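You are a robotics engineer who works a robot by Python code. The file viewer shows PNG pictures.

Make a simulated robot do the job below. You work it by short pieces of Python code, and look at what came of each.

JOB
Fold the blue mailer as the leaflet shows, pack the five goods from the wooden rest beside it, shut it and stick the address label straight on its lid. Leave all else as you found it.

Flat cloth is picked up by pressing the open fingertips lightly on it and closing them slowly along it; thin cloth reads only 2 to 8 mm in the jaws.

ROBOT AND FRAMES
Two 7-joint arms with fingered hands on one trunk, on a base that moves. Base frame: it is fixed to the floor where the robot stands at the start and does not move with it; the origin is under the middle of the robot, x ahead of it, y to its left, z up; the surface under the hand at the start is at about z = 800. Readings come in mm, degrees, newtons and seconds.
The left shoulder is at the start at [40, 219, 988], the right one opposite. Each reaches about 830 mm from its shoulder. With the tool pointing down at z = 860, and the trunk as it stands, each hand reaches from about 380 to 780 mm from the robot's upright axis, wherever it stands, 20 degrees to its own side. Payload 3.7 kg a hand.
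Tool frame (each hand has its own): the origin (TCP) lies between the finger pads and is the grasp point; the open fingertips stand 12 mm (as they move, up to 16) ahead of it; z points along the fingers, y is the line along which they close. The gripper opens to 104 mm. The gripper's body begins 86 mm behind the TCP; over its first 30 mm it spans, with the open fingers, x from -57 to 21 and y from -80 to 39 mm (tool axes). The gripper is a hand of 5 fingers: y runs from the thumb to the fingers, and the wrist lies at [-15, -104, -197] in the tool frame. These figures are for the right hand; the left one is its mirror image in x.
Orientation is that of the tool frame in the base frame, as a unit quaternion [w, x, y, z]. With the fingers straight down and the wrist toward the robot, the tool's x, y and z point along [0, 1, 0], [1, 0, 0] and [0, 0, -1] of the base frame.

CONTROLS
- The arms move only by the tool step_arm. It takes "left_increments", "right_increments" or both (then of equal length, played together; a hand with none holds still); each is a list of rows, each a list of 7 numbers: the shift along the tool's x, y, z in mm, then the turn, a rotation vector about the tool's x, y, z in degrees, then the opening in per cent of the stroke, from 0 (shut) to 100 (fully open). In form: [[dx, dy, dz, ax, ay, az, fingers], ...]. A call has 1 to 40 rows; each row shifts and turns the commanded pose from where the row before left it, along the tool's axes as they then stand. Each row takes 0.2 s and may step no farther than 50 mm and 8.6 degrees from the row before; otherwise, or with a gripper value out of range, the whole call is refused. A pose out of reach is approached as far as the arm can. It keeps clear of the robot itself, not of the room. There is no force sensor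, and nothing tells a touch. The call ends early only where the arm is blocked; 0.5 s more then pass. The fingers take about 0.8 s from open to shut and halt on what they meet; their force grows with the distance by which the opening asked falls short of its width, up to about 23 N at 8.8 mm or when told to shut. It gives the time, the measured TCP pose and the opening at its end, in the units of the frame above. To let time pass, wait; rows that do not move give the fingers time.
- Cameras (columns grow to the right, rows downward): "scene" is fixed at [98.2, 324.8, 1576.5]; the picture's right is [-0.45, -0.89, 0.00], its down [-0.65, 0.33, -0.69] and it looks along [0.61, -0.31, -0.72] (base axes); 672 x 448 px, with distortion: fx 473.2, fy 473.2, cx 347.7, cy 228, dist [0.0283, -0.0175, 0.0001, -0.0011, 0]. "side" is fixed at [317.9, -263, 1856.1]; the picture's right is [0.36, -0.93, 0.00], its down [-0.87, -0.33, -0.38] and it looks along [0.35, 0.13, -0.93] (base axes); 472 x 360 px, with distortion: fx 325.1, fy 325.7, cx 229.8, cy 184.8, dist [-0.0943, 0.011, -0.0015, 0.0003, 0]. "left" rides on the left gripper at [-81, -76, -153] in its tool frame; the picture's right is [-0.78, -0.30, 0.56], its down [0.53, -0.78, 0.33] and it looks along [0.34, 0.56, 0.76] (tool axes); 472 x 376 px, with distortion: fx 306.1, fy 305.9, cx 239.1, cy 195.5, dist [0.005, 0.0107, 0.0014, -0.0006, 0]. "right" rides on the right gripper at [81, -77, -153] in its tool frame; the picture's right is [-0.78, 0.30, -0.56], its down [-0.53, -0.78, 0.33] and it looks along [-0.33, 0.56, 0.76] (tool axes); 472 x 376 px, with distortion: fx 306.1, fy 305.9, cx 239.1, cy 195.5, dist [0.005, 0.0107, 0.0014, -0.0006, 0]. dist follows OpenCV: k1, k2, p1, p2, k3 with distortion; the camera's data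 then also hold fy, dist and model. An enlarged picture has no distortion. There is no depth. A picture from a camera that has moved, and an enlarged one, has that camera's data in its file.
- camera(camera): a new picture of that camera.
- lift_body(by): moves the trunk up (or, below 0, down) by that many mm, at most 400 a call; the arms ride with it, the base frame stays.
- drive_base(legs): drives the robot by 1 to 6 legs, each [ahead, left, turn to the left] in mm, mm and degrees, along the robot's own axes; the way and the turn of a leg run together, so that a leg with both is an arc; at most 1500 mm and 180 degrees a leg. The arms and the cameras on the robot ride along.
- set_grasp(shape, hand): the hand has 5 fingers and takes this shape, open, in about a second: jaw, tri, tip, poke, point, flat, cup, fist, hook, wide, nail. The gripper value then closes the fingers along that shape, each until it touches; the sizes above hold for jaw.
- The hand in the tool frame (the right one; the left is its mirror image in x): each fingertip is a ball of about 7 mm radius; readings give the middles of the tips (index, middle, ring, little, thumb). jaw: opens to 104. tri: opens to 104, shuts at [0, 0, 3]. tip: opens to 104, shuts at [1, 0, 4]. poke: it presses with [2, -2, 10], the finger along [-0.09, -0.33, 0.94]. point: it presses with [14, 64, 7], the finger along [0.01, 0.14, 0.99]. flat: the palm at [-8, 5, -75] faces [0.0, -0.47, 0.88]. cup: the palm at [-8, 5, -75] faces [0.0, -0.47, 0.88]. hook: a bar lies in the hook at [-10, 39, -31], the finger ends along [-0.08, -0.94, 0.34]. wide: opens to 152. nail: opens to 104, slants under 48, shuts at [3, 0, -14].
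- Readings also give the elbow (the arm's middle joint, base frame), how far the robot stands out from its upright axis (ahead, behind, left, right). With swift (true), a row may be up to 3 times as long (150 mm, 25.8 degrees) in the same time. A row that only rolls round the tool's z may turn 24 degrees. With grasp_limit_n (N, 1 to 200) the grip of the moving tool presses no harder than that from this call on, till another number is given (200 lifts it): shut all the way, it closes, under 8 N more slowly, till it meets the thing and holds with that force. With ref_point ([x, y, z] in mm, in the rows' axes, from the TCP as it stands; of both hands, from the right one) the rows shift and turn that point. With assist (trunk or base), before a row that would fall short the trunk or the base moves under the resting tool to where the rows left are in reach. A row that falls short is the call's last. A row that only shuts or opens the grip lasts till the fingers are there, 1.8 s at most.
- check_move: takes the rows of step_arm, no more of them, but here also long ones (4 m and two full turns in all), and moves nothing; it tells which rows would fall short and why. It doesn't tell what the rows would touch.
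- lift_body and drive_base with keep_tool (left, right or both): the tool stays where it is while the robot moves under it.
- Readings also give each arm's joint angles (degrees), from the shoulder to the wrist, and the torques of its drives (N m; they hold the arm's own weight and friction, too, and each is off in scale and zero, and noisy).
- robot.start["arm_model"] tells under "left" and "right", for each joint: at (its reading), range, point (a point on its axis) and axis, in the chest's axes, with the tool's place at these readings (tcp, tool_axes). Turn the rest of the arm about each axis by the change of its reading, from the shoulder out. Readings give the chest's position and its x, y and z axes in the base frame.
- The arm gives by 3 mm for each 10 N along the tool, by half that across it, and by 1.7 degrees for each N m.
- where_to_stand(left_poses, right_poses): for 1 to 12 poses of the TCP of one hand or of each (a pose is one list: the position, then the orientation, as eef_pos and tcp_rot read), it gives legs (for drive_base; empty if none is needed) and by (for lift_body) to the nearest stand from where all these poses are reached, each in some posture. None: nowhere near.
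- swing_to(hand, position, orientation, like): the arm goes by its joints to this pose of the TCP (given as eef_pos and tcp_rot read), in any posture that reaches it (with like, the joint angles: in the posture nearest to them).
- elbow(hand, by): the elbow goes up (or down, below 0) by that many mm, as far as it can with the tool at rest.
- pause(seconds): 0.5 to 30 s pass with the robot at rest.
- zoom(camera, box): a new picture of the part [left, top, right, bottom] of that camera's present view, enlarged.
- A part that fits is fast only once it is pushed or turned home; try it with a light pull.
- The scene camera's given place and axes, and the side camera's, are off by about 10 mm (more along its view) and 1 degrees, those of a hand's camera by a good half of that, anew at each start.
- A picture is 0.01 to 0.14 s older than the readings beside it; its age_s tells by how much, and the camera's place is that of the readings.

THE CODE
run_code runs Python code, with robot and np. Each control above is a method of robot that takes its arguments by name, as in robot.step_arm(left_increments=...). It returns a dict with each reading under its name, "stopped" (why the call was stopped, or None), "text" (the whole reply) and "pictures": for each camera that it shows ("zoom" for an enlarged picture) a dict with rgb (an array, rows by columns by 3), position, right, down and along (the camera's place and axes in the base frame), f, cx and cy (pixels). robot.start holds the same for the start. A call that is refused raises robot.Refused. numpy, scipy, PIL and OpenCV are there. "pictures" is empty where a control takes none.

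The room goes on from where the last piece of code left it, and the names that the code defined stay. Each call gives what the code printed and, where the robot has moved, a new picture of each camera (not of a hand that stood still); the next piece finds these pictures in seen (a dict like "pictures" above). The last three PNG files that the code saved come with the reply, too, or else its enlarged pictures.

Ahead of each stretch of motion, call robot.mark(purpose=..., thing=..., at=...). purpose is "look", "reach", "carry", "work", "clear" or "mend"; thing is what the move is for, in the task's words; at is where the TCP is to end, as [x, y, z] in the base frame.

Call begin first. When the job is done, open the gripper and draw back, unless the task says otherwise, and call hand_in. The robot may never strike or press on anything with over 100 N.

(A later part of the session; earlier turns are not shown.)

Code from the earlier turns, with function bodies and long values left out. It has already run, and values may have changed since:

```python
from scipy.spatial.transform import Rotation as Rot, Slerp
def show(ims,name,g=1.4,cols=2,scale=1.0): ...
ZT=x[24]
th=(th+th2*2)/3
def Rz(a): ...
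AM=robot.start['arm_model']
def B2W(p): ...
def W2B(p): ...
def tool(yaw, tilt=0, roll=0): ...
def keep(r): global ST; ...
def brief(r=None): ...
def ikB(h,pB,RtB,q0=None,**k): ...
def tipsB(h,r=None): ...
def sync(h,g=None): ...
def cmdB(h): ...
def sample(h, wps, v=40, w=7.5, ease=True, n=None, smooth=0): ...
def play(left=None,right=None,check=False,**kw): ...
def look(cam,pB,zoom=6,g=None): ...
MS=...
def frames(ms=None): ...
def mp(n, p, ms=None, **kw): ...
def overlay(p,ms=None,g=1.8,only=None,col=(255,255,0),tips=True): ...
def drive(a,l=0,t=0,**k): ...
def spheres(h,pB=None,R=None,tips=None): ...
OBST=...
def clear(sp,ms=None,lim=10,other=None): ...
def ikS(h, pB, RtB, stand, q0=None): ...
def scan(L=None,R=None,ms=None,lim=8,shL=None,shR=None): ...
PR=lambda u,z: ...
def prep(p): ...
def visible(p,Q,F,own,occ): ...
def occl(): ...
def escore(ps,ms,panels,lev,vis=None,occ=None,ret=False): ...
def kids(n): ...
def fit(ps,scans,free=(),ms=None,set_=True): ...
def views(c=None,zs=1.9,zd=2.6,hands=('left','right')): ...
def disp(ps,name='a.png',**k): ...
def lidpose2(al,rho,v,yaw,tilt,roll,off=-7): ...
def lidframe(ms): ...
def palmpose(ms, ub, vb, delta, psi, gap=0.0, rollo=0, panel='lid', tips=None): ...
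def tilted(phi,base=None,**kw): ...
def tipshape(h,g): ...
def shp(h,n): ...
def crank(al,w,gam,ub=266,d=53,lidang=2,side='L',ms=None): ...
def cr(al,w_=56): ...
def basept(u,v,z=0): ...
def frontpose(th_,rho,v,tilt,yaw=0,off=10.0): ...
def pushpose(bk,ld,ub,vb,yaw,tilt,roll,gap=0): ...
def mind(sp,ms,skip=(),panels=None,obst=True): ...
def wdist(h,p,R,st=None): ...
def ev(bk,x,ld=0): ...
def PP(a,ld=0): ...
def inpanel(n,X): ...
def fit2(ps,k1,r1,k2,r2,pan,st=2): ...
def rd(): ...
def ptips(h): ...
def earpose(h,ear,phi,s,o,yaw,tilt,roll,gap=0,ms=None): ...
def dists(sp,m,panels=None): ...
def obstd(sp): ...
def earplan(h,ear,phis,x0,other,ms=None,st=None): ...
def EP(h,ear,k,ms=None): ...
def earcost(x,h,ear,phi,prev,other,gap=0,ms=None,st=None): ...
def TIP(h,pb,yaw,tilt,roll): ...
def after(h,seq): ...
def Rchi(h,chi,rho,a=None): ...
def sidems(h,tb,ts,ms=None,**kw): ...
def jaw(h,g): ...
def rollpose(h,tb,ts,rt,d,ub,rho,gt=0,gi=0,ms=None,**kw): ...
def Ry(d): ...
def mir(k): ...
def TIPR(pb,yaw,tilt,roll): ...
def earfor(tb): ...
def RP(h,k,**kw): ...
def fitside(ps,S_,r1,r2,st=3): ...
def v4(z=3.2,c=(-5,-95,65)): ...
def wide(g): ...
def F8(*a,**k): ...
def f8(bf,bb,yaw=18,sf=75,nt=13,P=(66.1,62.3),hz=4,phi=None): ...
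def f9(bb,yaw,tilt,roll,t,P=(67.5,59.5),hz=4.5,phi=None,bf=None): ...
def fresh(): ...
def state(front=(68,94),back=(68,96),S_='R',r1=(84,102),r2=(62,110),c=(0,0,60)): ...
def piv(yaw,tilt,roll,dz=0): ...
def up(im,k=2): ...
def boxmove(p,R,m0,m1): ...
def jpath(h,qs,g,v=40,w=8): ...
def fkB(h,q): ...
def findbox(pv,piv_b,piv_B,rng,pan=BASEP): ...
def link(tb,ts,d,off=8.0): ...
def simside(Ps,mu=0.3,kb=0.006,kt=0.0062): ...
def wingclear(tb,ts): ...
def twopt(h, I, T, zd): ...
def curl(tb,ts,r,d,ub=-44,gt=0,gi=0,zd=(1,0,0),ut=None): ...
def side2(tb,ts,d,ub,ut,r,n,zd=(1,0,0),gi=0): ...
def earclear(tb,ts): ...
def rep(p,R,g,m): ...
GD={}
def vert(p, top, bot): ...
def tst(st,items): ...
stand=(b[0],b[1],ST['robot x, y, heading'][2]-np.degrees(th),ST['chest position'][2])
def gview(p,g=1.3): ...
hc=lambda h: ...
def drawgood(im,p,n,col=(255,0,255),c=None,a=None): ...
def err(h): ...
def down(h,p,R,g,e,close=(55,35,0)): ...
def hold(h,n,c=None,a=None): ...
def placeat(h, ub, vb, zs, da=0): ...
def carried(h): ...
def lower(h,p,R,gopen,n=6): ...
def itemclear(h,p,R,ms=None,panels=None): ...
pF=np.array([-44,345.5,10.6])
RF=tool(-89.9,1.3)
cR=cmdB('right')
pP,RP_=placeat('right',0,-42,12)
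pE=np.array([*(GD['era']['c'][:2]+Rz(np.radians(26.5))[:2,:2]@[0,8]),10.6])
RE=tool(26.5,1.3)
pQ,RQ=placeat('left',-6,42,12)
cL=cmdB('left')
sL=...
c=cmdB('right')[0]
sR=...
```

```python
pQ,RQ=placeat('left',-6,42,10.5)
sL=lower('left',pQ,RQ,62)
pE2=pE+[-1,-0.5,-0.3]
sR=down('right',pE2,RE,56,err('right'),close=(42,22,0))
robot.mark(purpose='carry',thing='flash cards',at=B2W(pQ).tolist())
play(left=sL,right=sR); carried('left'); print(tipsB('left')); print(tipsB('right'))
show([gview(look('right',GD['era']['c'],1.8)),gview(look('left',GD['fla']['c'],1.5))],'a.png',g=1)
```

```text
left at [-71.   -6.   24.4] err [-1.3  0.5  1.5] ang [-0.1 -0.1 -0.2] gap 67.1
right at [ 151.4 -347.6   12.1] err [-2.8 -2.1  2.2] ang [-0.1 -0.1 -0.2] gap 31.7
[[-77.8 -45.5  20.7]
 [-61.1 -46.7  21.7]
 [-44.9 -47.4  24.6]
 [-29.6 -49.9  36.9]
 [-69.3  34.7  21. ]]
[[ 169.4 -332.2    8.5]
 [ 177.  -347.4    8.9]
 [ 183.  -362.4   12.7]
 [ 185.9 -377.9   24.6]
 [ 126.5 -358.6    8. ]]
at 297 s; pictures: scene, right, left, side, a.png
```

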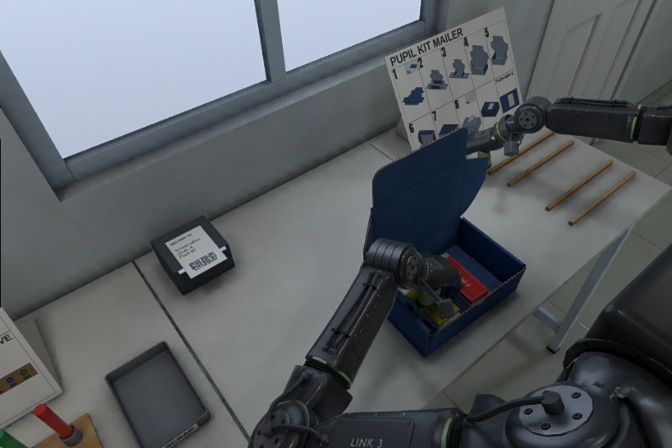

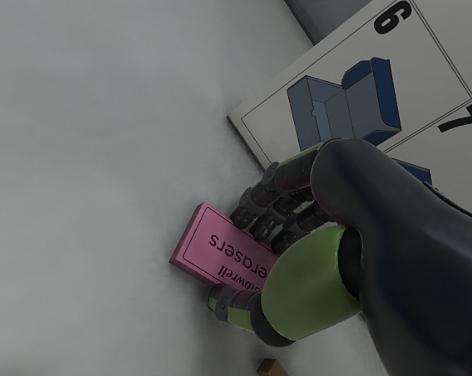

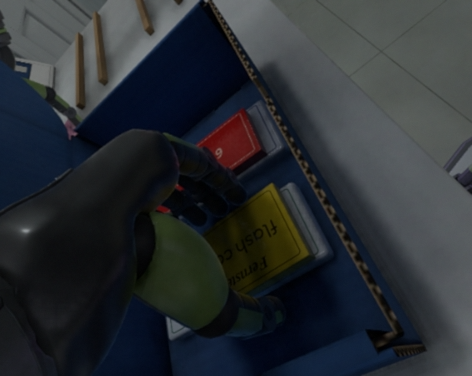

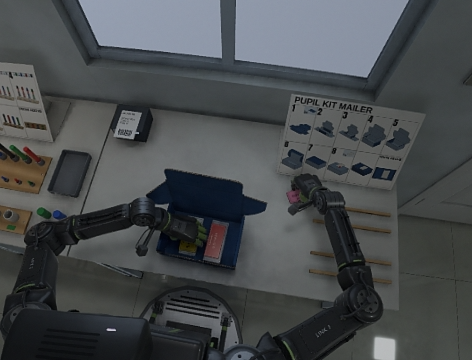

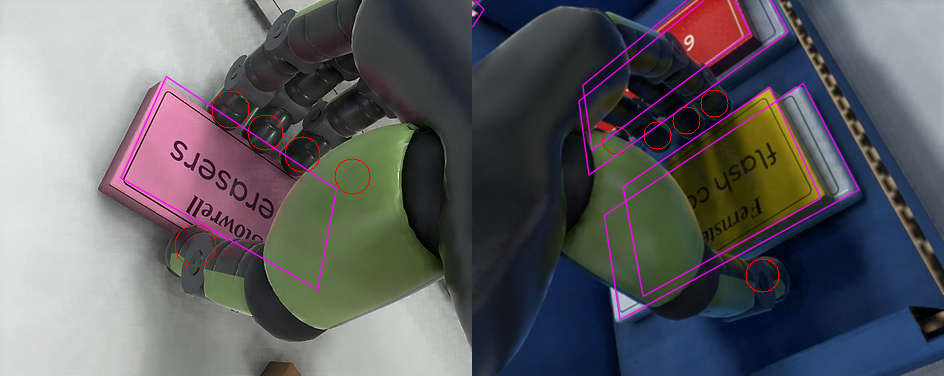

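```python
GD['fla']['c']=basept(-6,42,22); GD['fla']['a']=MS['a']
hold('right','era',(154,-355,9.5),116.5)
pP,RP_=placeat('right',0,-44,22,da=180); print(pP,np.round(RP_,2))
spR=spheres('right',pP,RP_,jaw('right',50))
qL=np.array(ST['left_joint angles']); qR=np.array(ST['right_joint angles'])
print(clear(spR,MS,15),ikB('right',pP,RP_))
def tuckpose(al,ph,t,v,rho,dl,ms=None):
    # pinch on the tuck flap: t from its crease, v across; rho: hand leans to the right; dl: hand leads the flap by dl degrees
    m={**(ms or MS),'lid':al,'tuck':ph}; F=frames(m); R,o=F['tuck']; P=o+R@[308.5+t,v,-0.75]
    e=R[:,0]; n=R[:,2]; w=R[:,1]   # e: away from the crease, n: inner normal
    c,s=np.cos(np.radians(dl)),np.sin(np.radians(dl)); e2=c*e+s*n; n2=c*n-s*e
    z=-np.cos(np.radians(rho))*e2+np.sin(np.radians(rho))*w; y=-n2; Rt=np.stack([np.cross(y,z),y,z],1)
    return P-Rt@[0,0,3],Rt,m
for yaw,tl in((-15,0),(-15,15),(-30,0),(-30,15),(-45,10)):
    R=tool(yaw+MS['a'],tl); p=basept(-24,46,34); sp=spheres('left',p,R,jaw('left',10))
    pt,Rt,m=tuckpose(16,97,56,-72,40,-20); st=spheres('right',pt,Rt,jaw('right',0))
    print(yaw,tl,ikB('left',p,R,[40,20,-60,110,30,-90,30])[0].round(),round(wdist('left',p,R)),clear(sp,MS,14,spR),'|',clear(sp,m,25,st))
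q=qR
for al,ph,dl in[(2,-3,0),(8,10,12),(13,30,5),(15,55,-5),(16,78,-14),(16,97,-20)]:
    p,R,m=tuckpose(al,ph,56,-72,40,dl); q,e=ikB('right',p,R,q); print(al,ph,p.round(),q.round(),round(e,1),round(wdist('right',p,R)),clear(spheres('right',p,R,jaw('right',0)),m,10))
```

```text
[-63.3 -92.   35. ] [[-1.  0.  0.]
 [ 0.  1.  0.]
 [-0.  0. -1.]]
{'tR:t1': 10.0, 'tR:t2': 12.9, 'iR:t1': 9.6, 'iR:t2': 12.2} (array([ 59.9,  50.8, -81.9, 114.2,  86. , -49.7, -32.8]), np.float64(0.0007404321306225504))
-15 0 [ 29.  19. -64. 126.   6. -97.  53.] 316 {'front:t1': 5.2, 'front:t2': 9.0, 'HAND i1/m1': 0.4} | {'base:i3': 22.5, 'base:m3': 22.5, 'base:t3': 22.1, 'front:t1': 5.2, 'front:t2': 9.0, 'front:t3': 20.3, 'table:t3': 23.6}
-15 15 [ 20.  23. -68. 130. -15. -85.  55.] 296 {'front:t1': -10.0, 'front:t2': -6.0, 'HAND i1/m1': 2.0} | {'base:t3': 18.7, 'front:t1': -10.0, 'front:t2': -6.0, 'front:t3': 17.0, 'tL:l1': 24.1, 'iL:l1': 23.6, 'iL:l2': 24.9, 'iL:l3': 24.3, 'table:t3': 20.2}
-30 0 [ 30.  23. -62. 126.  16. -87.  41.] 314 {'front:t1': 6.8, 'front:t2': 10.8, 'HAND i1/m1': -7.6} | {'base:i3': 22.5, 'base:m3': 22.5, 'base:t3': 22.1, 'front:t1': 6.8, 'front:t2': 10.8, 'front:t3': 21.9, 'table:t3': 23.6}
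-30 15 [ 20.  29. -63. 131.  -1. -71.  43.] 292 {'front:t1': -6.9, 'front:t2': -2.9, 'HAND i1/m1': -3.1} | {'base:t3': 18.7, 'front:t1': -6.9, 'front:t2': -2.9, 'front:t3': 18.9, 'table:t3': 20.2}
-45 10 [ 27.  32. -61. 128.  21. -66.  28.] 305 {'front:t1': 2.6, 'front:t2': 6.6, 'HAND i1/m1': -6.8} | {'base:i3': 24.7, 'base:m3': 24.7, 'base:t3': 19.8, 'front:t1': 2.6, 'front:t2': 6.6, 'front:t3': 23.4, 'table:t3': 21.3}
2 -3 [  43. -127.  286.] [ 78.  60. -62. 119.  80. -62.  77.] 0.0 348 {'tuck:i3': -1.2, 'tuck:m3': -1.2, 'tuck:r3': -0.2, 'tuck:l3': 3.8, 'tuck:t2': 8.2, 'tuck:t3': -1.8}
8 10 [   8. -126.  285.] [ 58.  72. -57. 142.  33. -44.  94.] 0.0 242 {'tuck:i3': -2.0, 'tuck:m3': 0.2, 'tuck:r3': 2.7, 'tuck:l3': 6.4, 'tuck:t3': -1.9}
13 30 [ -27. -124.  273.] [ 12.  70. -28. 144.  -8. -28. 102.] 21.0 201 {'tuck:i3': -1.5, 'tuck:m3': -0.6, 'tuck:r3': 1.0, 'tuck:l3': 4.9, 'tuck:t2': 9.6, 'tuck:t3': -1.8}
15 55 [ -48. -124.  252.] [-15.  54. -17. 144. -58. -19. 117.] 6.8 218 {'tuck:i3': -1.0, 'tuck:m3': -2.0, 'tuck:r3': -1.6, 'tuck:l3': 2.7, 'tuck:t2': 6.6, 'tuck:t3': -1.8}
16 78 [ -56. -123.  229.] [-26.  16.   1. 135. -50.  21.  84.] 0.0 268 {'tuck:i3': -0.7, 'tuck:m3': -3.4, 'tuck:r3': -4.1, 'tuck:l3': 0.8, 'tuck:t2': 3.7, 'tuck:t3': -2.0}
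16 97 [ -54. -123.  211.] [-23.   4.   5. 124. -42.  43.  66.] 0.0 323 {'tuck:i3': -0.6, 'tuck:m3': -4.4, 'tuck:r2': 9.8, 'tuck:r3': -5.9, 'tuck:l3': -0.2, 'tuck:t2': 1.8, 'tuck:t3': -2.2}
at 297 s; pictures: none, as the robot has not moved
```

```python
def lidms(al,wR=None,wL=None,tk=None,ms=None):
    m=dict(ms or MS); m['lid']=al+90-m['back']
    if wR is not None: m['wR']=wR
    if wL is not None: m['wL']=wL
    if tk is not None: m['tuck']=tk
    return m
def wingT(h,m,s,r,gap=0):
    sv=1 if h=='left' else -1; return mp('wL' if sv>0 else 'wR',(155.5+s,sv*(111+r),-10-gap),m)
def lidI(m,s,v,gap=0): return mp('lid',(155.5+s,v,-9-gap),m)
def chordpose(h,I,T,psi):
    # psi=0: fingers point as steeply down as the chord allows
    e=(I-T)/np.linalg.norm(I-T); d=np.array([0,0,-1.]); d=d-e*(d@e); d/=np.linalg.norm(d)
    return twopt(h,I,T,Rot.from_rotvec(e*np.radians(psi)*(1 if h=='right' else -1)).apply(d))
RG_=np.array(AM['right']['range'])
def qmargin(h,q): rg=np.array(AM[h]['range']); return float(np.minimum(q-rg[:,0],rg[:,1]-q).min())
ST2=(-480,-50,0,1175)
for al,(sT,rT,sI,vI) in [(10,(85,45,90,80)),(32,(92,44,95,80)),(55,(98,42,100,80))]:
    m=lidms(al,90,90,48); T=wingT('right',m,sT,rT); I=lidI(m,sI,-vI); print('al',al,T,I)
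    for psi in range(-90,91,15):
        p,R,g=chordpose('right',I,T,psi); q,e=ikS('right',p,R,ST2,[65,60,-70,80,90,-60,-20]); sp=spheres('right',p,R,jaw('right',g))
        print('  ',psi,np.round(R[:,2],2),round(g),q.astype(int).tolist(),e,round(wdist('right',p,R,ST2)),mind(sp,m,skip=('t3','i3')))
```

```text
al 10 [ -30.7 -171.4  151.4] [  21.6 -132.2  165.5]
   -90 [ 0.6 -0.8  0. ] 50 [46, 18, -91, 109, -55, -107, 11] 0.0 388 (-11.0, 'wR:t2')
   -75 [ 0.6 -0.7 -0.2] 50 [48, 21, -86, 118, -42, -106, 16] 0.0 351 (-11.0, 'wR:t2')
   -60 [ 0.6 -0.6 -0.5] 50 [52, 25, -82, 124, -24, -105, 24] 0.0 320 (-10.219818970697833, 'wR:t2')
   -45 [ 0.6 -0.5 -0.7] 50 [56, 31, -77, 129, -5, -100, 34] 0.0 300 (-11.0, 'wR:t2')
   -30 [ 0.5 -0.3 -0.8] 50 [56, 37, -68, 130, 11, -89, 37] 0.0 294 (-14.350317047501093, 'tuck:palm')
   -15 [ 0.3 -0.1 -0.9] 50 [56, 43, -62, 128, 28, -77, 40] 0.0 304 (-13.205644424896672, 'tuck:palm')
   0 [ 0.2  0.1 -1. ] 50 [55, 49, -57, 123, 46, -64, 37] 0.0 327 (-7.46766119207299, 'tuck:i1')
   15 [ 0.   0.3 -0.9] 50 [57, 54, -60, 116, 66, -50, 30] 0.0 360 (0.9512502443519466, 'tuck:i1')
   30 [-0.1  0.5 -0.8] 50 [60, 56, -65, 107, 93, -41, 15] 0.0 398 (7.949487758938947, 'lid:m3')
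   45 [-0.3  0.7 -0.7] 50 [52, 52, -57, 96, 114, -46, -1] 0.0 438 (6.231352857468423, 'lid:m3')
   60 [-0.4  0.8 -0.5] 50 [47, 47, -51, 85, 129, -55, -10] 0.0 476 (4.01140211164908, 'lid:m3')
   75 [-0.5  0.8 -0.2] 50 [42, 40, -45, 74, 137, -65, -13] 0.0 512 (1.440921496166446, 'lid:m3')
   90 [-0.6  0.8  0. ] 50 [39, 32, -38, 63, 141, -76, -12] 0.0 542 (-1.304914982954414, 'lid:m3')
al 32 [ -57.4 -170.4  130.7] [ -13.8 -130.9  160.5]
   -90 [ 0.7 -0.7  0. ] 50 [39, 21, -93, 109, -71, -106, 25] 0.0 388 (-10.926629194052694, 'wR:t2')
   -75 [ 0.8 -0.6 -0.2] 50 [40, 25, -91, 120, -59, -102, 30] 0.0 340 (-10.0, 'lid:i1')
   -60 [ 0.8 -0.5 -0.4] 50 [41, 31, -85, 129, -46, -96, 35] 0.0 298 (-14.797297236122127, 'tuck:palm')
   -45 [ 0.7 -0.3 -0.6] 50 [36, 37, -73, 136, -31, -84, 37] 0.0 267 (-16.0, 'tuck:palm')
   -30 [ 0.6 -0.1 -0.8] 50 [30, 42, -57, 139, -11, -71, 36] 0.0 254 (-15.910165017025419, 'tuck:palm')
   -15 [ 0.5  0.1 -0.8] 50 [28, 48, -46, 137, 11, -58, 36] 0.0 263 (-2.0967093664771594, 'lid:i1')
   0 [ 0.3  0.3 -0.9] 50 [26, 51, -37, 131, 36, -46, 27] 0.0 291 (5.416836291270656, 'lid:i1')
   15 [ 0.2  0.5 -0.8] 50 [40, 61, -53, 122, 65, -29, 19] 0.0 332 (7.917992857951283, 'lid:m3')
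   30 [-0.   0.7 -0.8] 50 [45, 61, -59, 111, 110, -27, -15] 0.0 380 (6.083529821206682, 'lid:m3')
   45 [-0.2  0.8 -0.6] 50 [36, 52, -45, 99, 127, -44, -27] 0.0 429 (3.7671749812189415, 'lid:m3')
   60 [-0.4  0.8 -0.4] 50 [34, 44, -41, 85, 135, -59, -30] 0.0 476 (1.1267840923758516, 'lid:m3')
   75 [-0.6  0.8 -0.2] 50 [35, 35, -37, 71, 140, -74, -30] 0.0 519 (-1.6577045697001704, 'lid:m3')
   90 [-0.7  0.8  0. ] 50 [36, 26, -34, 56, 143, -88, -27] 0.0 557 (-6.218183530691919, 'lid:r3')
al 55 [ -75.5 -169.7   98.3] [ -47.3 -129.7  140. ]
   -90 [ 0.8 -0.6  0. ] 48 [19, 26, -79, 107, -94, -87, 46] 0.1 394 (-14.9230138639199, 'table:cam')
   -75 [ 0.9 -0.4 -0.2] 48 [29, 34, -90, 119, -78, -88, 51] 0.0 345 (-14.192834245733492, 'tuck:palm')
   -60 [ 0.9 -0.2 -0.4] 48 [2, 35, -56, 128, -73, -55, 48] 0.0 303 (-15.335943197900376, 'tuck:palm')
   -45 [ 0.8 -0.  -0.5] 48 [-23, 2, -13, 134, 15, -21, -46] 0.0 277 (-6.055705077723866, 'tuck:palm')
   -30 [ 0.7  0.2 -0.7] 48 [-15, 19, -13, 135, 23, -31, -25] 0.0 271 (4.147445775242652, 'wR:t2')
   -15 [ 0.6  0.4 -0.7] 48 [58, 66, -97, 132, 135, 32, -80] 0.0 287 (8.148018383669807, 'wR:t2')
   0 [ 0.4  0.5 -0.8] 48 [16, 60, -41, 124, 66, -11, -8] 0.0 322 (7.00432880978536, 'lid:m3')
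   15 [ 0.2  0.7 -0.7] 48 [17, 56, -36, 114, 117, -27, -49] 0.0 368 (4.857340804626753, 'lid:m3')
   30 [-0.1  0.8 -0.7] 48 [21, 49, -33, 101, 128, -46, -52] 0.0 419 (2.2981868635676648, 'lid:m3')
   45 [-0.3  0.8 -0.5] 48 [27, 42, -35, 87, 135, -63, -52] 0.0 470 (-0.4987309015106174, 'lid:m3')
   60 [-0.5  0.8 -0.4] 48 [33, 34, -36, 71, 139, -79, -49] 0.0 519 (-3.8243391924865984, 'lid:r3')
   75 [-0.7  0.7 -0.2] 48 [38, 25, -37, 54, 142, -95, -46] 0.0 563 (-7.166664573210575, 'lid:r3')
   90 [-0.8  0.6  0. ] 48 [45, 15, -40, 30, 145, -113, -45] 0.0 600 (-14.377485372655428, 'table:wrist')
at 297 s; pictures: none, as the robot has not moved
```

```python
ST2=(-515,-50,0,1175)
print('tuck pinch')
for rho in (35,50):
  q=qR
  for al,ph,dl in[(2,-3,0),(8,10,12),(13,30,5),(15,55,-5),(16,78,-12),(16,97,-15)]:
    p,R,m=tuckpose(al,ph,56,-72,rho,dl); q,e=ikS('right',p,R,ST2,q); print(rho,al,ph,p.round(),q.astype(int).tolist(),e,round(wdist('right',p,R,ST2)),mind(spheres('right',p,R,jaw('right',0)),m,skip=('t3','i3','m3','r3')))
print('flat wing')
for al,ph in[(-3,0),(6,20),(10,45),(10,70),(6,97)]:
    m=lidms(al,ph,42,48); T=wingT('right',m,58,48); res=[]
    for yaw in range(0,91,15):
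        for tl in(-15,0,15,30):
            for ro in(0,15,30,45):
                R=tool(yaw+MS['a'],tl)@Ry(ro); p=T-R@jaw('right',50)[4]; d=mind(spheres('right',p,R,jaw('right',50)),m,skip=('t3',))
                res.append((round(d[0],1),yaw,tl,ro,d[1],np.round(R[:,2],2).tolist()))
    res.sort(reverse=True); print(al,ph,T.round(),res[:5])
m=lidms(10,90,90,48); p,R,g=chordpose('right',lidI(m,90,-80),wingT('right',m,85,45),38); print(R.round(2), Rot.from_matrix(tool(0).T@R).as_euler('ZXY',degrees=True))
```

```text
tuck pinch
35 2 -3 [  43. -127.  286.] [84, 41, -67, 97, 75, -66, 71] 0.0 435 (4.5482304237591435, 'tuck:l3')
35 8 10 [   8. -125.  285.] [67, 50, -62, 124, 33, -56, 85] 0.0 323 (6.3388134917490095, 'tuck:l3')
35 13 30 [ -27. -124.  273.] [50, 52, -59, 135, -1, -51, 93] 0.0 273 (5.324510346911454, 'tuck:l3')
35 15 55 [ -48. -123.  252.] [31, 51, -57, 134, -41, -43, 104] 0.0 276 (3.750022240060254, 'tuck:l3')
35 16 78 [ -56. -123.  229.] [23, 48, -59, 124, -87, -41, 130] 0.0 323 (2.64204024151938, 'tuck:l3')
35 16 97 [ -54. -123.  211.] [29, 46, -69, 109, -113, -56, 146] 0.0 386 (2.188744437297231, 'tuck:l3')
50 2 -3 [  43. -127.  286.] [76, 46, -64, 100, 79, -53, 73] 0.0 425 (2.287759506051408, 'tuck:l3')
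50 8 10 [   8. -126.  285.] [53, 52, -51, 121, 38, -37, 82] 0.0 338 (6.584409569388756, 'tuck:l3')
50 13 30 [ -27. -125.  273.] [30, 49, -37, 128, 11, -28, 80] 0.0 303 (4.124758356518692, 'tuck:l3')
50 15 55 [ -48. -124.  252.] [10, 39, -26, 126, -6, -9, 69] 0.0 312 (0.4229668153411783, 'tuck:l3')
50 16 78 [ -56. -124.  229.] [1, 28, -20, 117, -12, 16, 56] 0.0 355 (-2.102556469458899, 'tuck:l3')
50 16 97 [ -53. -124.  211.] [3, 21, -18, 103, -14, 40, 44] 0.0 411 (-3.0605235195701557, 'tuck:l3')
flat wing
-3 0 [  38. -212.  133.] [(4.7, 75, -15, 45, 'wR:t2', [-0.73, 0.03, -0.68]), (3.6, 75, 0, 45, 'wR:t2', [-0.68, 0.21, -0.71]), (2.7, 75, 15, 45, 'wR:t2', [-0.62, 0.38, -0.68]), (2.1, 75, 30, 45, 'wR:t2', [-0.57, 0.55, -0.61]), (2.1, 60, -15, 45, 'wR:t2', [-0.7, 0.22, -0.68])]
6 20 [  13. -211.  132.] [(8.4, 60, -15, 45, 'wR:t2', [-0.7, 0.22, -0.68]), (7.3, 60, 0, 45, 'wR:t2', [-0.6, 0.38, -0.71]), (6.3, 60, 15, 45, 'wR:t2', [-0.5, 0.53, -0.68]), (5.9, 45, -15, 45, 'wR:t2', [-0.62, 0.39, -0.68]), (5.3, 60, 30, 45, 'wR:t2', [-0.41, 0.68, -0.61])]
10 45 [ -10. -203.  128.] [(8.5, 45, 15, 45, 'lid:i3', [-0.35, 0.64, -0.68]), (8.1, 30, -15, 45, 'wR:t2', [-0.49, 0.54, -0.68]), (7.8, 45, 0, 45, 'lid:i3', [-0.48, 0.52, -0.71]), (6.6, 30, 0, 45, 'wR:t2', [-0.33, 0.63, -0.71]), (6.1, 45, 30, 45, 'lid:i3', [-0.22, 0.76, -0.61])]
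10 70 [ -24. -187.  125.] [(8.3, 15, -15, 45, 'wR:t2', [-0.34, 0.65, -0.68]), (7.8, 15, 0, 45, 'wR:t2', [-0.16, 0.69, -0.71]), (7.3, 15, 15, 45, 'wR:t2', [0.02, 0.73, -0.68]), (6.7, 15, 30, 45, 'wR:t2', [0.19, 0.77, -0.61]), (6.1, 0, -15, 45, 'wR:t2', [-0.16, 0.71, -0.68])]
6 97 [ -26. -166.  128.] [(8.8, 0, 0, 45, 'wR:t2', [0.03, 0.71, -0.71]), (8.5, 0, 15, 45, 'lid:i3', [0.21, 0.7, -0.68]), (6.6, 0, -15, 45, 'lid:i3', [-0.16, 0.71, -0.68]), (6.2, 15, 0, 45, 'lid:i3', [-0.16, 0.69, -0.71]), (5.9, 15, 0, 30, 'lid:i3', [-0.11, 0.49, -0.87])]
[[-0.5  0.8 -0.2]
 [ 0.6  0.5  0.6]
 [ 0.6  0.2 -0.8]] [-31.8  -9.8  39. ]
at 297 s; pictures: none, as the robot has not moved
```

```python
ST2=(-505,-50,0,1175)
def wingI(h,m,s,r,gap=0): return wingT(h,m,s,r,gap-1.0)
q=np.array([65,60,-70,80,90,-60,-20.])
for al,ph,yaw,ro in[(-3,0,75,25),(6,20,65,28),(10,45,50,30),(10,70,32,32),(6,97,14,34)]:
    m=lidms(al,ph,42,48); R=tool(yaw+MS['a'],5)@Ry(ro); p=wingI('right',m,56,48)-R@jaw('right',50)[0]; q,e=ikS('right',p,R,ST2,q)
    print(al,ph,p.round(),q.astype(int).tolist(),e,round(wdist('right',p,R,ST2)),clear(spheres('right',p,R,jaw('right',50)),m,10))
def tuckT(m,t,v,gap=0): return mp('tuck',(308.5+t,v,-10-gap),m)
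print('right on tuck')
for dv in (0,30):
  for psi in (0,15,30):
    q=np.array([40,50,-60,120,40,-50,30.]); out=[]
    for al,ph in[(55,50),(55,78),(58,103),(66,103)]:
        m=lidms(al,90,90,ph); p,R,g=chordpose('right',lidI(m,120,dv-10),tuckT(m,45,-10),psi); q,e=ikS('right',p,R,ST2,q); d=mind(spheres('right',p,R,jaw('right',g)),m,skip=('t3','i3'))
        out.append((round(g),q.astype(int).tolist(),e,round(wdist('right',p,R,ST2)),round(d[0],1),d[1]))
    print(dv,psi); [print('    ',o) for o in out]
print('left backstop')
m=lidms(56,90,90,50)
for vT,vI in((50,0),(75,0),(30,0)):
  for psi in (-15,0,15,30,45):
    I=mp('back',(78.5+58,vI,-9),m); T=lidI(m,55,vT,1); p,R,g=chordpose('left',I,T,psi); q,e=ikS('left',p,R,ST2,[60,50,-60,80,90,-70,-40]); d=mind(spheres('left',p,R,jaw('left',g)),m,skip=('t3','i3'))
    print(vT,psi,np.round(R[:,2],2),round(g),q.astype(int).tolist(),e,round(wdist('left',p,R,ST2)),round(d[0],1),d[1])
```

```text
-3 0 [  34. -245.  129.] [71, 32, -61, 46, 113, -91, -54] 0.0 577 {'wR:i2': 5.5, 'wR:i3': -0.0}
6 20 [   3. -243.  128.] [64, 42, -59, 66, 115, -81, -39] 0.0 534 {'wR:i2': 6.3, 'wR:i3': 0.0}
10 45 [ -27. -231.  123.] [56, 53, -58, 87, 113, -63, -20] 0.0 471 {'wR:i2': 5.0, 'wR:i3': 0.0}
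10 70 [ -48. -209.  121.] [51, 61, -60, 106, 98, -44, 8] 0.0 402 {'wR:i2': 3.2, 'wR:i3': 0.0}
6 97 [ -56. -179.  123.] [40, 60, -52, 120, 62, -43, 51] 0.0 342 {'wR:i2': 0.7, 'wR:i3': 0.0}
right on tuck
0 0
     (62, [78, 19, -79, 117, 53, -107, 96], 0.0, 353, -0.6, 'lid:m3')
     (55, [87, 17, -96, 125, 42, -104, 112], 0.0, 318, -1.0, 'lid:m3')
     (46, [95, 7, -118, 128, 30, -108, 134], 0.0, 303, -1.4, 'lid:m3')
     (46, [99, -4, -131, 127, 30, -111, 151], 0.0, 308, -1.4, 'lid:m3')
0 15
     (62, [63, 25, -65, 124, 45, -103, 93], 0.0, 324, -5.9, 'lid:r3')
     (55, [64, 27, -77, 131, 25, -100, 100], 0.0, 288, -5.5, 'lid:r3')
     (46, [60, 27, -90, 134, -3, -101, 104], 0.0, 275, -5.0, 'lid:r3')
     (46, [54, 27, -96, 133, -21, -100, 104], 0.0, 281, -5.0, 'lid:r3')
0 30
     (62, [48, 29, -52, 129, 40, -94, 91], 0.0, 302, -7.5, 'lid:m3')
     (55, [43, 32, -59, 135, 18, -87, 92], 0.0, 272, -7.5, 'lid:l3')
     (46, [35, 35, -68, 136, -11, -77, 94], 0.0, 265, -7.5, 'lid:l3')
     (46, [29, 36, -73, 134, -28, -71, 98], 0.0, 275, -7.5, 'lid:l3')
30 0
     (67, [70, 19, -71, 118, 48, -101, 70], 0.0, 351, 3.1, 'lid:m3')
     (61, [68, 24, -78, 127, 31, -95, 76], 0.0, 307, 3.0, 'lid:m3')
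     (53, [62, 31, -86, 133, 7, -84, 78], 0.0, 279, 3.2, 'lid:m3')
     (53, [56, 34, -91, 134, -9, -78, 82], 0.0, 276, 2.4, 'lid:m3')
30 15
     (67, [61, 25, -61, 120, 50, -92, 69], 0.0, 341, -1.0, 'lid:m3')
     (61, [55, 31, -64, 129, 34, -82, 70], 0.0, 302, -0.4, 'lid:m3')
     (53, [45, 38, -67, 132, 14, -65, 69], 0.0, 284, 0.3, 'lid:m3')
     (53, [37, 41, -68, 132, 1, -54, 71], 0.0, 285, -0.5, 'lid:m3')
30 30
     (67, [53, 32, -55, 120, 56, -79, 69], 0.0, 339, -6.8, 'lid:r3')
     (61, [45, 37, -55, 127, 41, -67, 67], 0.0, 310, -4.8, 'lid:r3')
     (53, [35, 42, -55, 128, 29, -46, 61], 0.0, 306, -2.6, 'lid:m3')
     (53, [27, 43, -55, 127, 21, -34, 59], 0.0, 311, -4.1, 'lid:r3')
left backstop
50 -15 [-0.2  0.6 -0.7] 73 [78, 1, -84, 60, 64, -93, 2] 0.0 550 6.2 back:i2
50 0 [-0.4  0.5 -0.8] 73 [79, 0, -81, 49, 73, -92, 2] 0.0 573 9.5 back:i2
50 15 [-0.6  0.3 -0.7] 73 [78, -1, -76, 37, 81, -93, 0] 0.0 592 10.2 back:m3
50 30 [-0.7  0.1 -0.7] 73 [78, -4, -71, 21, 86, -94, -3] 0.0 608 7.4 back:m3
50 45 [-0.8 -0.1 -0.6] 73 [78, -6, -74, 8, 100, -95, -5] 4.7 619 4.0 back:m3
75 -15 [-0.   0.6 -0.8] 89 [75, 10, -80, 74, 60, -88, -4] 0.0 512 -1.1 back:i2
75 0 [-0.3  0.5 -0.8] 89 [76, 8, -78, 62, 72, -88, -6] 0.0 544 4.1 back:i2
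75 15 [-0.5  0.3 -0.8] 89 [76, 5, -75, 48, 82, -90, -9] 0.0 575 7.8 back:i2
75 30 [-0.7  0.2 -0.7] 89 [76, 0, -70, 28, 88, -93, -14] 0.0 602 10.4 back:m3
75 45 [-0.8 -0.  -0.6] 89 [78, -5, -75, 8, 103, -96, -19] 8.3 624 7.3 back:m3
30 -15 [-0.4  0.6 -0.7] 64 [80, -10, -86, 39, 67, -96, 6] 0.0 589 10.7 back:m3
30 0 [-0.6  0.4 -0.7] 64 [80, -9, -81, 30, 74, -95, 7] 0.0 600 8.6 back:m3
30 15 [-0.7  0.2 -0.7] 64 [79, -8, -76, 22, 80, -95, 8] 0.0 607 5.8 back:m3
30 30 [-0.8 -0.1 -0.6] 64 [78, -5, -71, 19, 86, -95, 11] 0.0 609 2.6 back:m3
30 45 [-0.8 -0.3 -0.5] 64 [74, 1, -66, 23, 93, -93, 19] 0.0 606 -0.8 back:m3
at 297 s; pictures: none, as the robot has not moved
```

```python
RLp=tool(-32+MS['a'],2)
c=cmdB('left')[0]
sL=sample('left',[(c+[-3,-2,35],None,62),(c+[-18,0,88],None,55),((-95,85,130),tool(-72,1.5),30),((-88,150,135),tool(-55,2),10)],v=34,w=8,smooth=2)
cR=cmdB('right')
sR=sample('right',[(cR[0]+[0,0,8],None,0),(cR[0]+[0,0,22],None,0)],n=3)
with after('right',sR): sR+=sample('right',[((135,-345,75),None,0),((70,-322,112),tool(52,1.3),0)],n=len(sL)-3,smooth=2)
OBST.pop('eras',None); scan(sL,sR,MS,lim=18)
for d in (0,0.5,1): 
    o=np.array([-77,-51,0])*d; print(clear(spheres('left',sL[-1][0]+o,sL[-1][1]),MS,25),clear(spheres('right',sR[-1][0]+o,sR[-1][1]),MS,25),itemclear('right',sR[-1][0]+o,sR[-1][1]))
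robot.mark(purpose='carry',thing='erasers',at=B2W(pP).tolist())
play(left=sL,right=sR)
assert ST['right_finger_gap']>25
r=drive(-77,-51,0)
def restand():
    global stand
    b=W2B([*ST['robot x, y, heading'][:2],ZT]); stand=(b[0],b[1],ST['robot x, y, heading'][2]-np.degrees(th),ST['chest position'][2]); print(np.round(stand,1))
restand(); sync('left'); sync('right'); brief(); carried('right')
pv=views(c=basept(20,0,90),zs=2.0,zd=2.8); fit(pv,{},free=('u','v','a')); fit(pv,{},free=('front','back','lid','wL','wR','tuck'))
ims=[overlay(p,g=1.5) for p in pv]
for im,p in zip(ims,pv):
    for n in GD: drawgood(im,p,n)
show(ims,'a.png',g=1)
```

```text
9 rows {'L wL:wrist': (6.5, 0), 'L fL:t2': (15.0, 0), 'L fL:t3': (17.9, 0), 'L tL:t1': (15.6, 0), 'L tL:t2': (12.3, 0), 'L iL:t1': (15.6, 0), 'L iL:t2': (11.6, 0), 'L iL:t3': (14.5, 0), 'R table:t3': (3.8, 0), 'R leaf:r1': (6.5, 0), 'L tL:t3': (16.2, 1), 'R leaf:r2': (10.7, 1), 'L wL:l1': (15.7, 7), 'L wL:l2': (14.1, 7), 'L wL:l3': (15.6, 7)}
{'wL:r1': 22.5, 'wL:r2': 23.5, 'wL:l2': 22.1, 'wL:l3': 23.6} {} (67.8118036778608, 'wR:item')
{} {} (86.88944237701547, 'wR:item')
{} {} (99, '')
left at [-88.  150.1 135.8] err [0.  0.1 0.8] ang [0.1 0.1 0.2] gap 13.3
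right at [  68.2 -323.6  111.9] err [-1.8 -1.6 -0.1] ang [0.5 0.1 0.2] gap 31.1
base B [-508.5  -45.7    0. ] -0.16342238585789026
[-508.5  -45.7   -0.2 1178.5]
left B [-165.7  100.2  136.9] gap 9.6 jaw q [43.0, 66.0, -50.0, 139.0, 68.0, -62.0, 12.0] tq [8.14, 4.58, 3.59, 0.65, 0.18, 0.3, 0.11]
right B [  -9.5 -373.7  111.7] gap 30.7 jaw q [63.0, 69.0, -67.0, 92.0, 103.0, -56.0, -38.0] tq [13.83, 2.66, 6.85, 2.38, 0.4, 0.26, 0.02]
t 301.0 base [62.9, -181.8, 11.4] chest [67.6, -184.2, 1178.5]
{'u': -53.9, 'v': -49.7, 'a': -2.0}
{'front': 88.5, 'back': 85.0, 'lid': 2.0, 'wL': 41.0, 'wR': -0.8, 'tuck': -0.8}
at 301 s; pictures: scene, right, left, side, a.png
```

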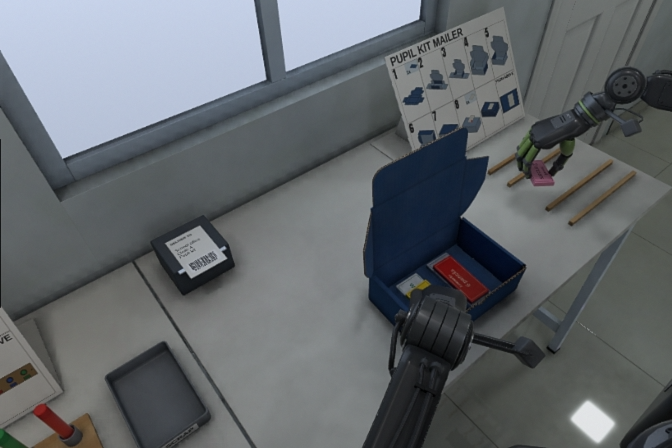

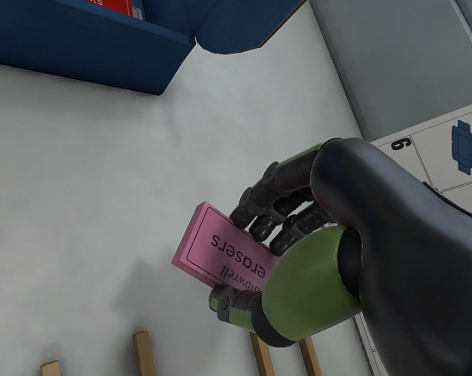

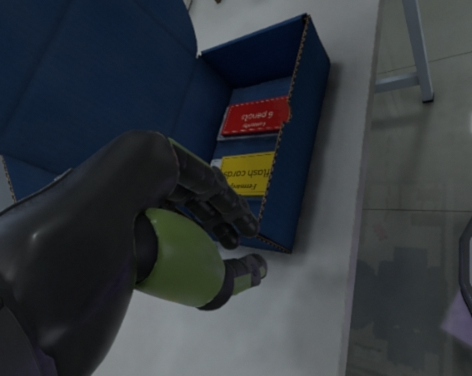

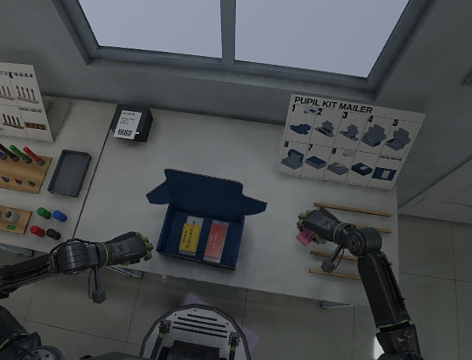

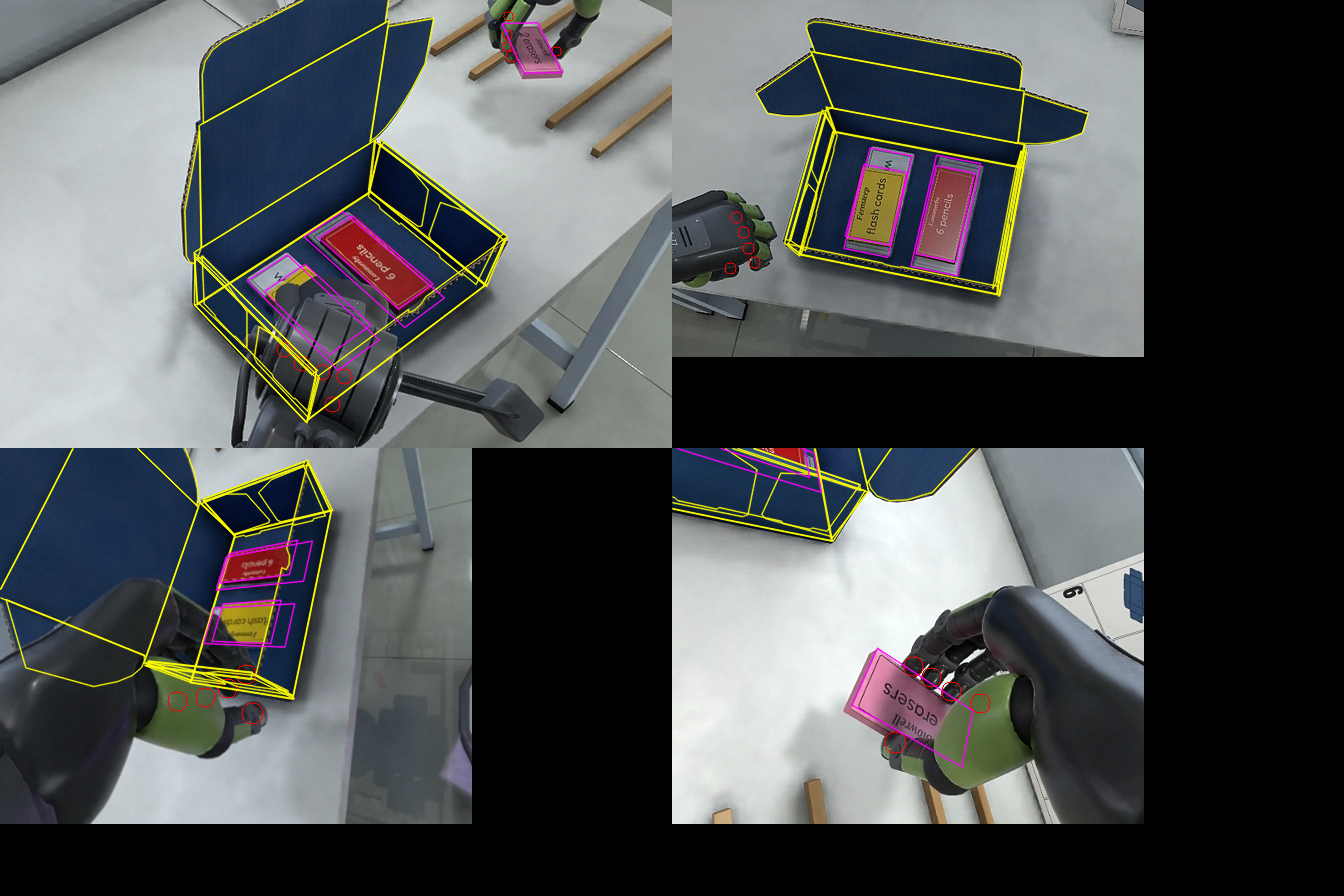

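```python
pP,RP_=placeat('right',0,-43,22,da=180); e=np.array([-1,0,0.])
sR=sample('right',[((-62,-270,124),tool(75,1.3),0),((pP[0],pP[1]-28,122),RP_,0),((pP[0],pP[1],100),RP_,0),(pP+[0,0,42],RP_,0)],v=36,w=8,smooth=2)
scan(None,sR,MS,lim=18); print(min(itemclear('right',p,R) for p,R,g in sR))
robot.mark(purpose='carry',thing='erasers',at=B2W(pP).tolist())
play(right=sR); play(right=lower('right',pP,RP_,48,n=4)); carried('right')
show([gview(look('right',GD['era']['c'],1.6)),gview(look('left',GD['era']['c'],2.5)),gview(look('scene',basept(0,0,40),3)),gview(look('side',basept(0,0,40),4))],'a.png',g=1)
```

```text
11 rows {}
(27.601625467953745, 'tR:item')
right at [-62.2 -91.2  75.8] err [ 0.9  0.1 -1.2] ang [-0.1  0.1 -0.1] gap 30.7
right at [-62.8 -92.4  34.8] err [ 1.3 -1.  -0.8] ang [-0.1  0.1 -0.1] gap 49.8
at 306 s; pictures: scene, right, side, a.png
```

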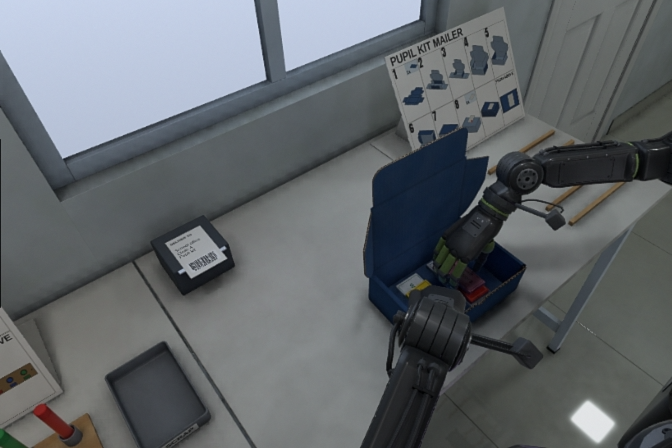

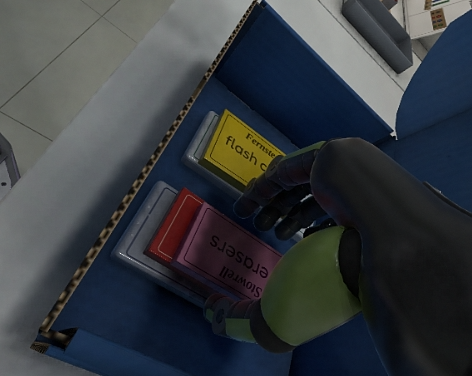

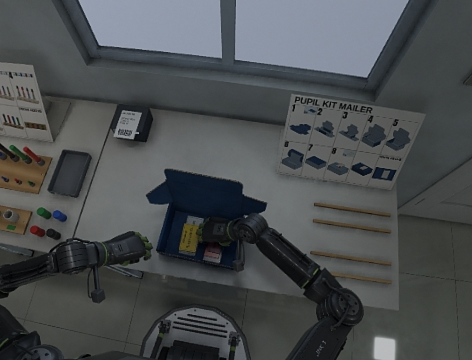

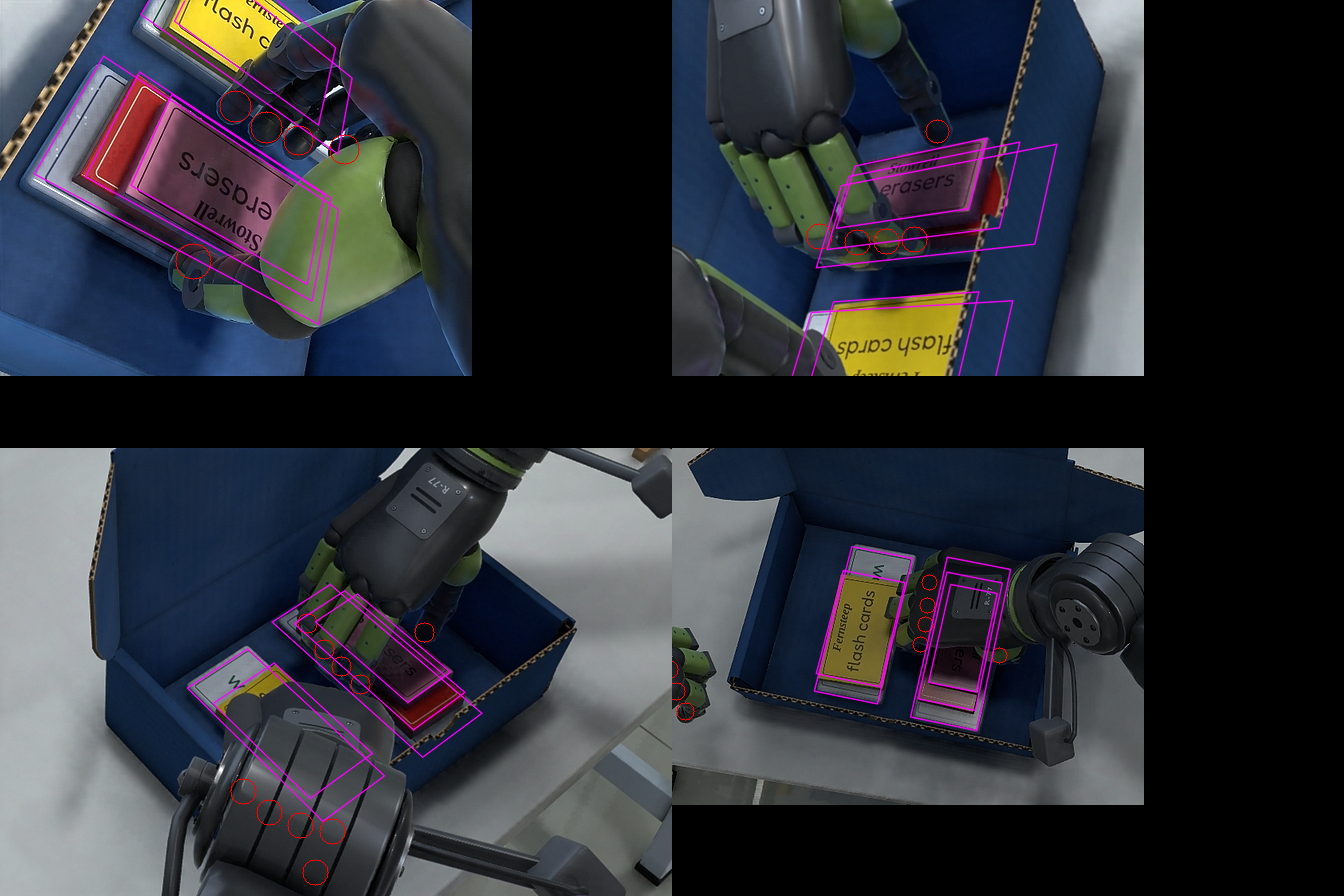

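```python
GD['era']['c']=basept(0,-43,33); GD['era']['a']=MS['a']
RHO=35
pT,RT,_=tuckpose(MS['lid'],MS['tuck'],55,-70,RHO,0)
c=cmdB('right')[0]
sR=sample('right',[(c+[-2,2,35],None,48),(c+[-8,-6,85],tool(80,1),48),((-62,-150,215),tool(48)@Ry(12),48),((-28,-185,312),tool(18)@Ry(26),48),(pT-RT[:,2]*62+[-8,-6,6],RT,46),(pT-RT[:,2]*28,RT,42),(pT,RT,34)],v=36,w=7.8,smooth=2)
pH=basept(-16,43,35); RLp=tool(-32+MS['a'],1.5)
cL=cmdB('left'); sL=[cL]*6+sample('left',[((-120,45,128),tool(-42,1.5),10),(pH+[-4,2,75],RLp,10),(pH+[0,0,8],RLp,10)],n=len(sR)-9,smooth=2)+[(pH+[0,0,1],RLp,10),(pH+[0,0,-3.5],RLp,10),(pH+[0,0,-6],RLp,10)]
scan(sL,sR,MS,lim=14,shL='jaw',shR='jaw'); play(left=sL,right=sR,check=True)
q=np.array(ST['right_joint angles'])
for p,R,g in sR[::3]+[sR[-1]]: q,e=ikB('right',p,R,q); print(q.round(),round(e,1),round(wdist('right',p,R)))
```

```text
17 rows {'R tuck:l1': (11.5, 7), 'R tuck:l2': (12.5, 7), 'R tuck:r1': (12.9, 8), 'R tuck:r2': (13.9, 8), 'L front:t1': (11.4, 16)}
every row is in reach
left fingertips at the last pose, as now bent (base frame): [[494.0, -66.0, 827.0], [501.0, -50.0, 827.0], [507.0, -34.0, 830.0], [514.0, -21.0, 843.0], [473.0, -51.0, 827.0]]
right fingertips at the last pose, as now bent (base frame): [[648.0, -137.0, 1086.0], [649.0, -151.0, 1076.0], [652.0, -166.0, 1070.0], [657.0, -185.0, 1071.0], [583.0, -152.0, 1088.0]]
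[ 63.  36. -75.  97.  90. -58. -36.] 0.0 438
[ 70.  43. -71. 108.  87. -61. -11.] 0.0 397
[ 76.  49. -67. 111.  89. -66.  12.] 0.0 384
[ 81.  53. -63. 110.  90. -68.  33.] 0.0 388
[ 85.  51. -62. 105.  86. -70.  56.] 0.0 409
[ 84.  44. -65. 102.  75. -67.  71.] 0.0 422
[ 82.  43. -66. 102.  72. -66.  73.] 0.0 420
at 306 s; pictures: scene, side
```

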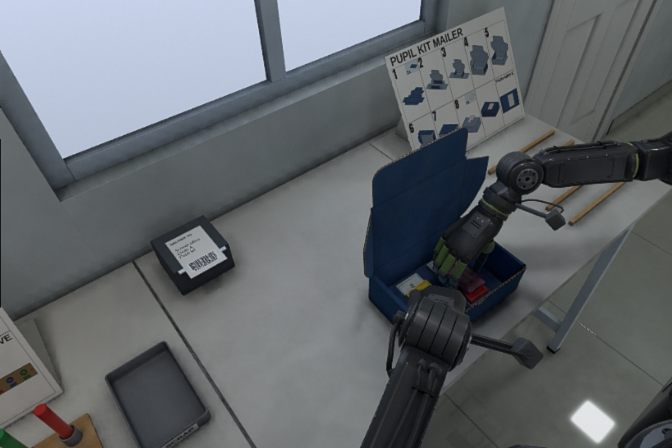

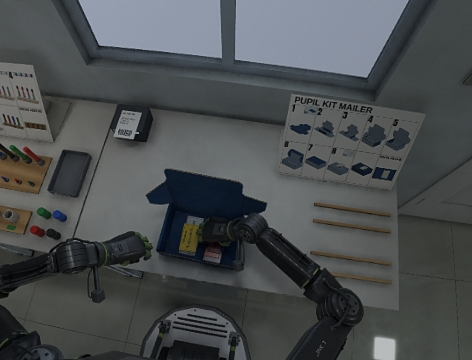

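```python
def dense(h,s,k=4):
    K=[cmdB(h)]+list(s); out=[]
    for a,b in zip(K,K[1:]):
        sl=Slerp([0,1],Rot.from_matrix([a[1],b[1]]))
        for t in np.linspace(0,1,k+1)[1:]: out.append((a[0]+(b[0]-a[0])*t,sl(t).as_matrix(),a[2]+(b[2]-a[2])*t))
    return out
dl,dr=dense('left',sL),dense('right',sR)
scan(dl,dr,MS,lim=12,shL='jaw',shR='jaw')
w=min(mind(spheres('right',p,R,shp('right',round(g/5)*5)),MS,obst=False)[0] for p,R,g in dr); print(w)
if w>5:
    robot.mark(purpose='reach',thing='tuck flap of the mailer',at=B2W(pT).tolist())
    play(left=sL,right=sR)
    pv=views(c=basept(30,-20,150),zs=1.8,zd=2.6); fit(pv,{},free=('u','v','a')); fit(pv,{},free=('lid','wL','wR','tuck')); disp(pv)
    F=frames(); print((tipsB('right')-F['tuck'][1])@F['tuck'][0])
```

```text
68 rows {'R tuck:l1': (11.5, 31), 'L front:t1': (11.4, 67)}
11.519169766845849
left at [-68.4  -6.7  34.7] err [-0.  -0.5  5.7] ang [-0.1 -0.  -0.2] gap 10.6
right at [  40.2 -126.4  285.4] err [-0.9 -1.6 -0.1] ang [ 0.1 -0.1  0.1] gap 34.3
{'u': -54.2, 'v': -49.7, 'a': -1.8}
{'lid': 2.0, 'wL': 41.0, 'wR': 0.5, 'tuck': 0.0}
[[ 367.   -66.2  -22.5]
 [ 357.1  -80.4  -26.1]
 [ 349.7  -95.4  -27.1]
 [ 350.7 -115.8  -27.2]
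 [ 363.9  -72.7   17.9]]
at 310 s; pictures: scene, right, left, side, a.png
```

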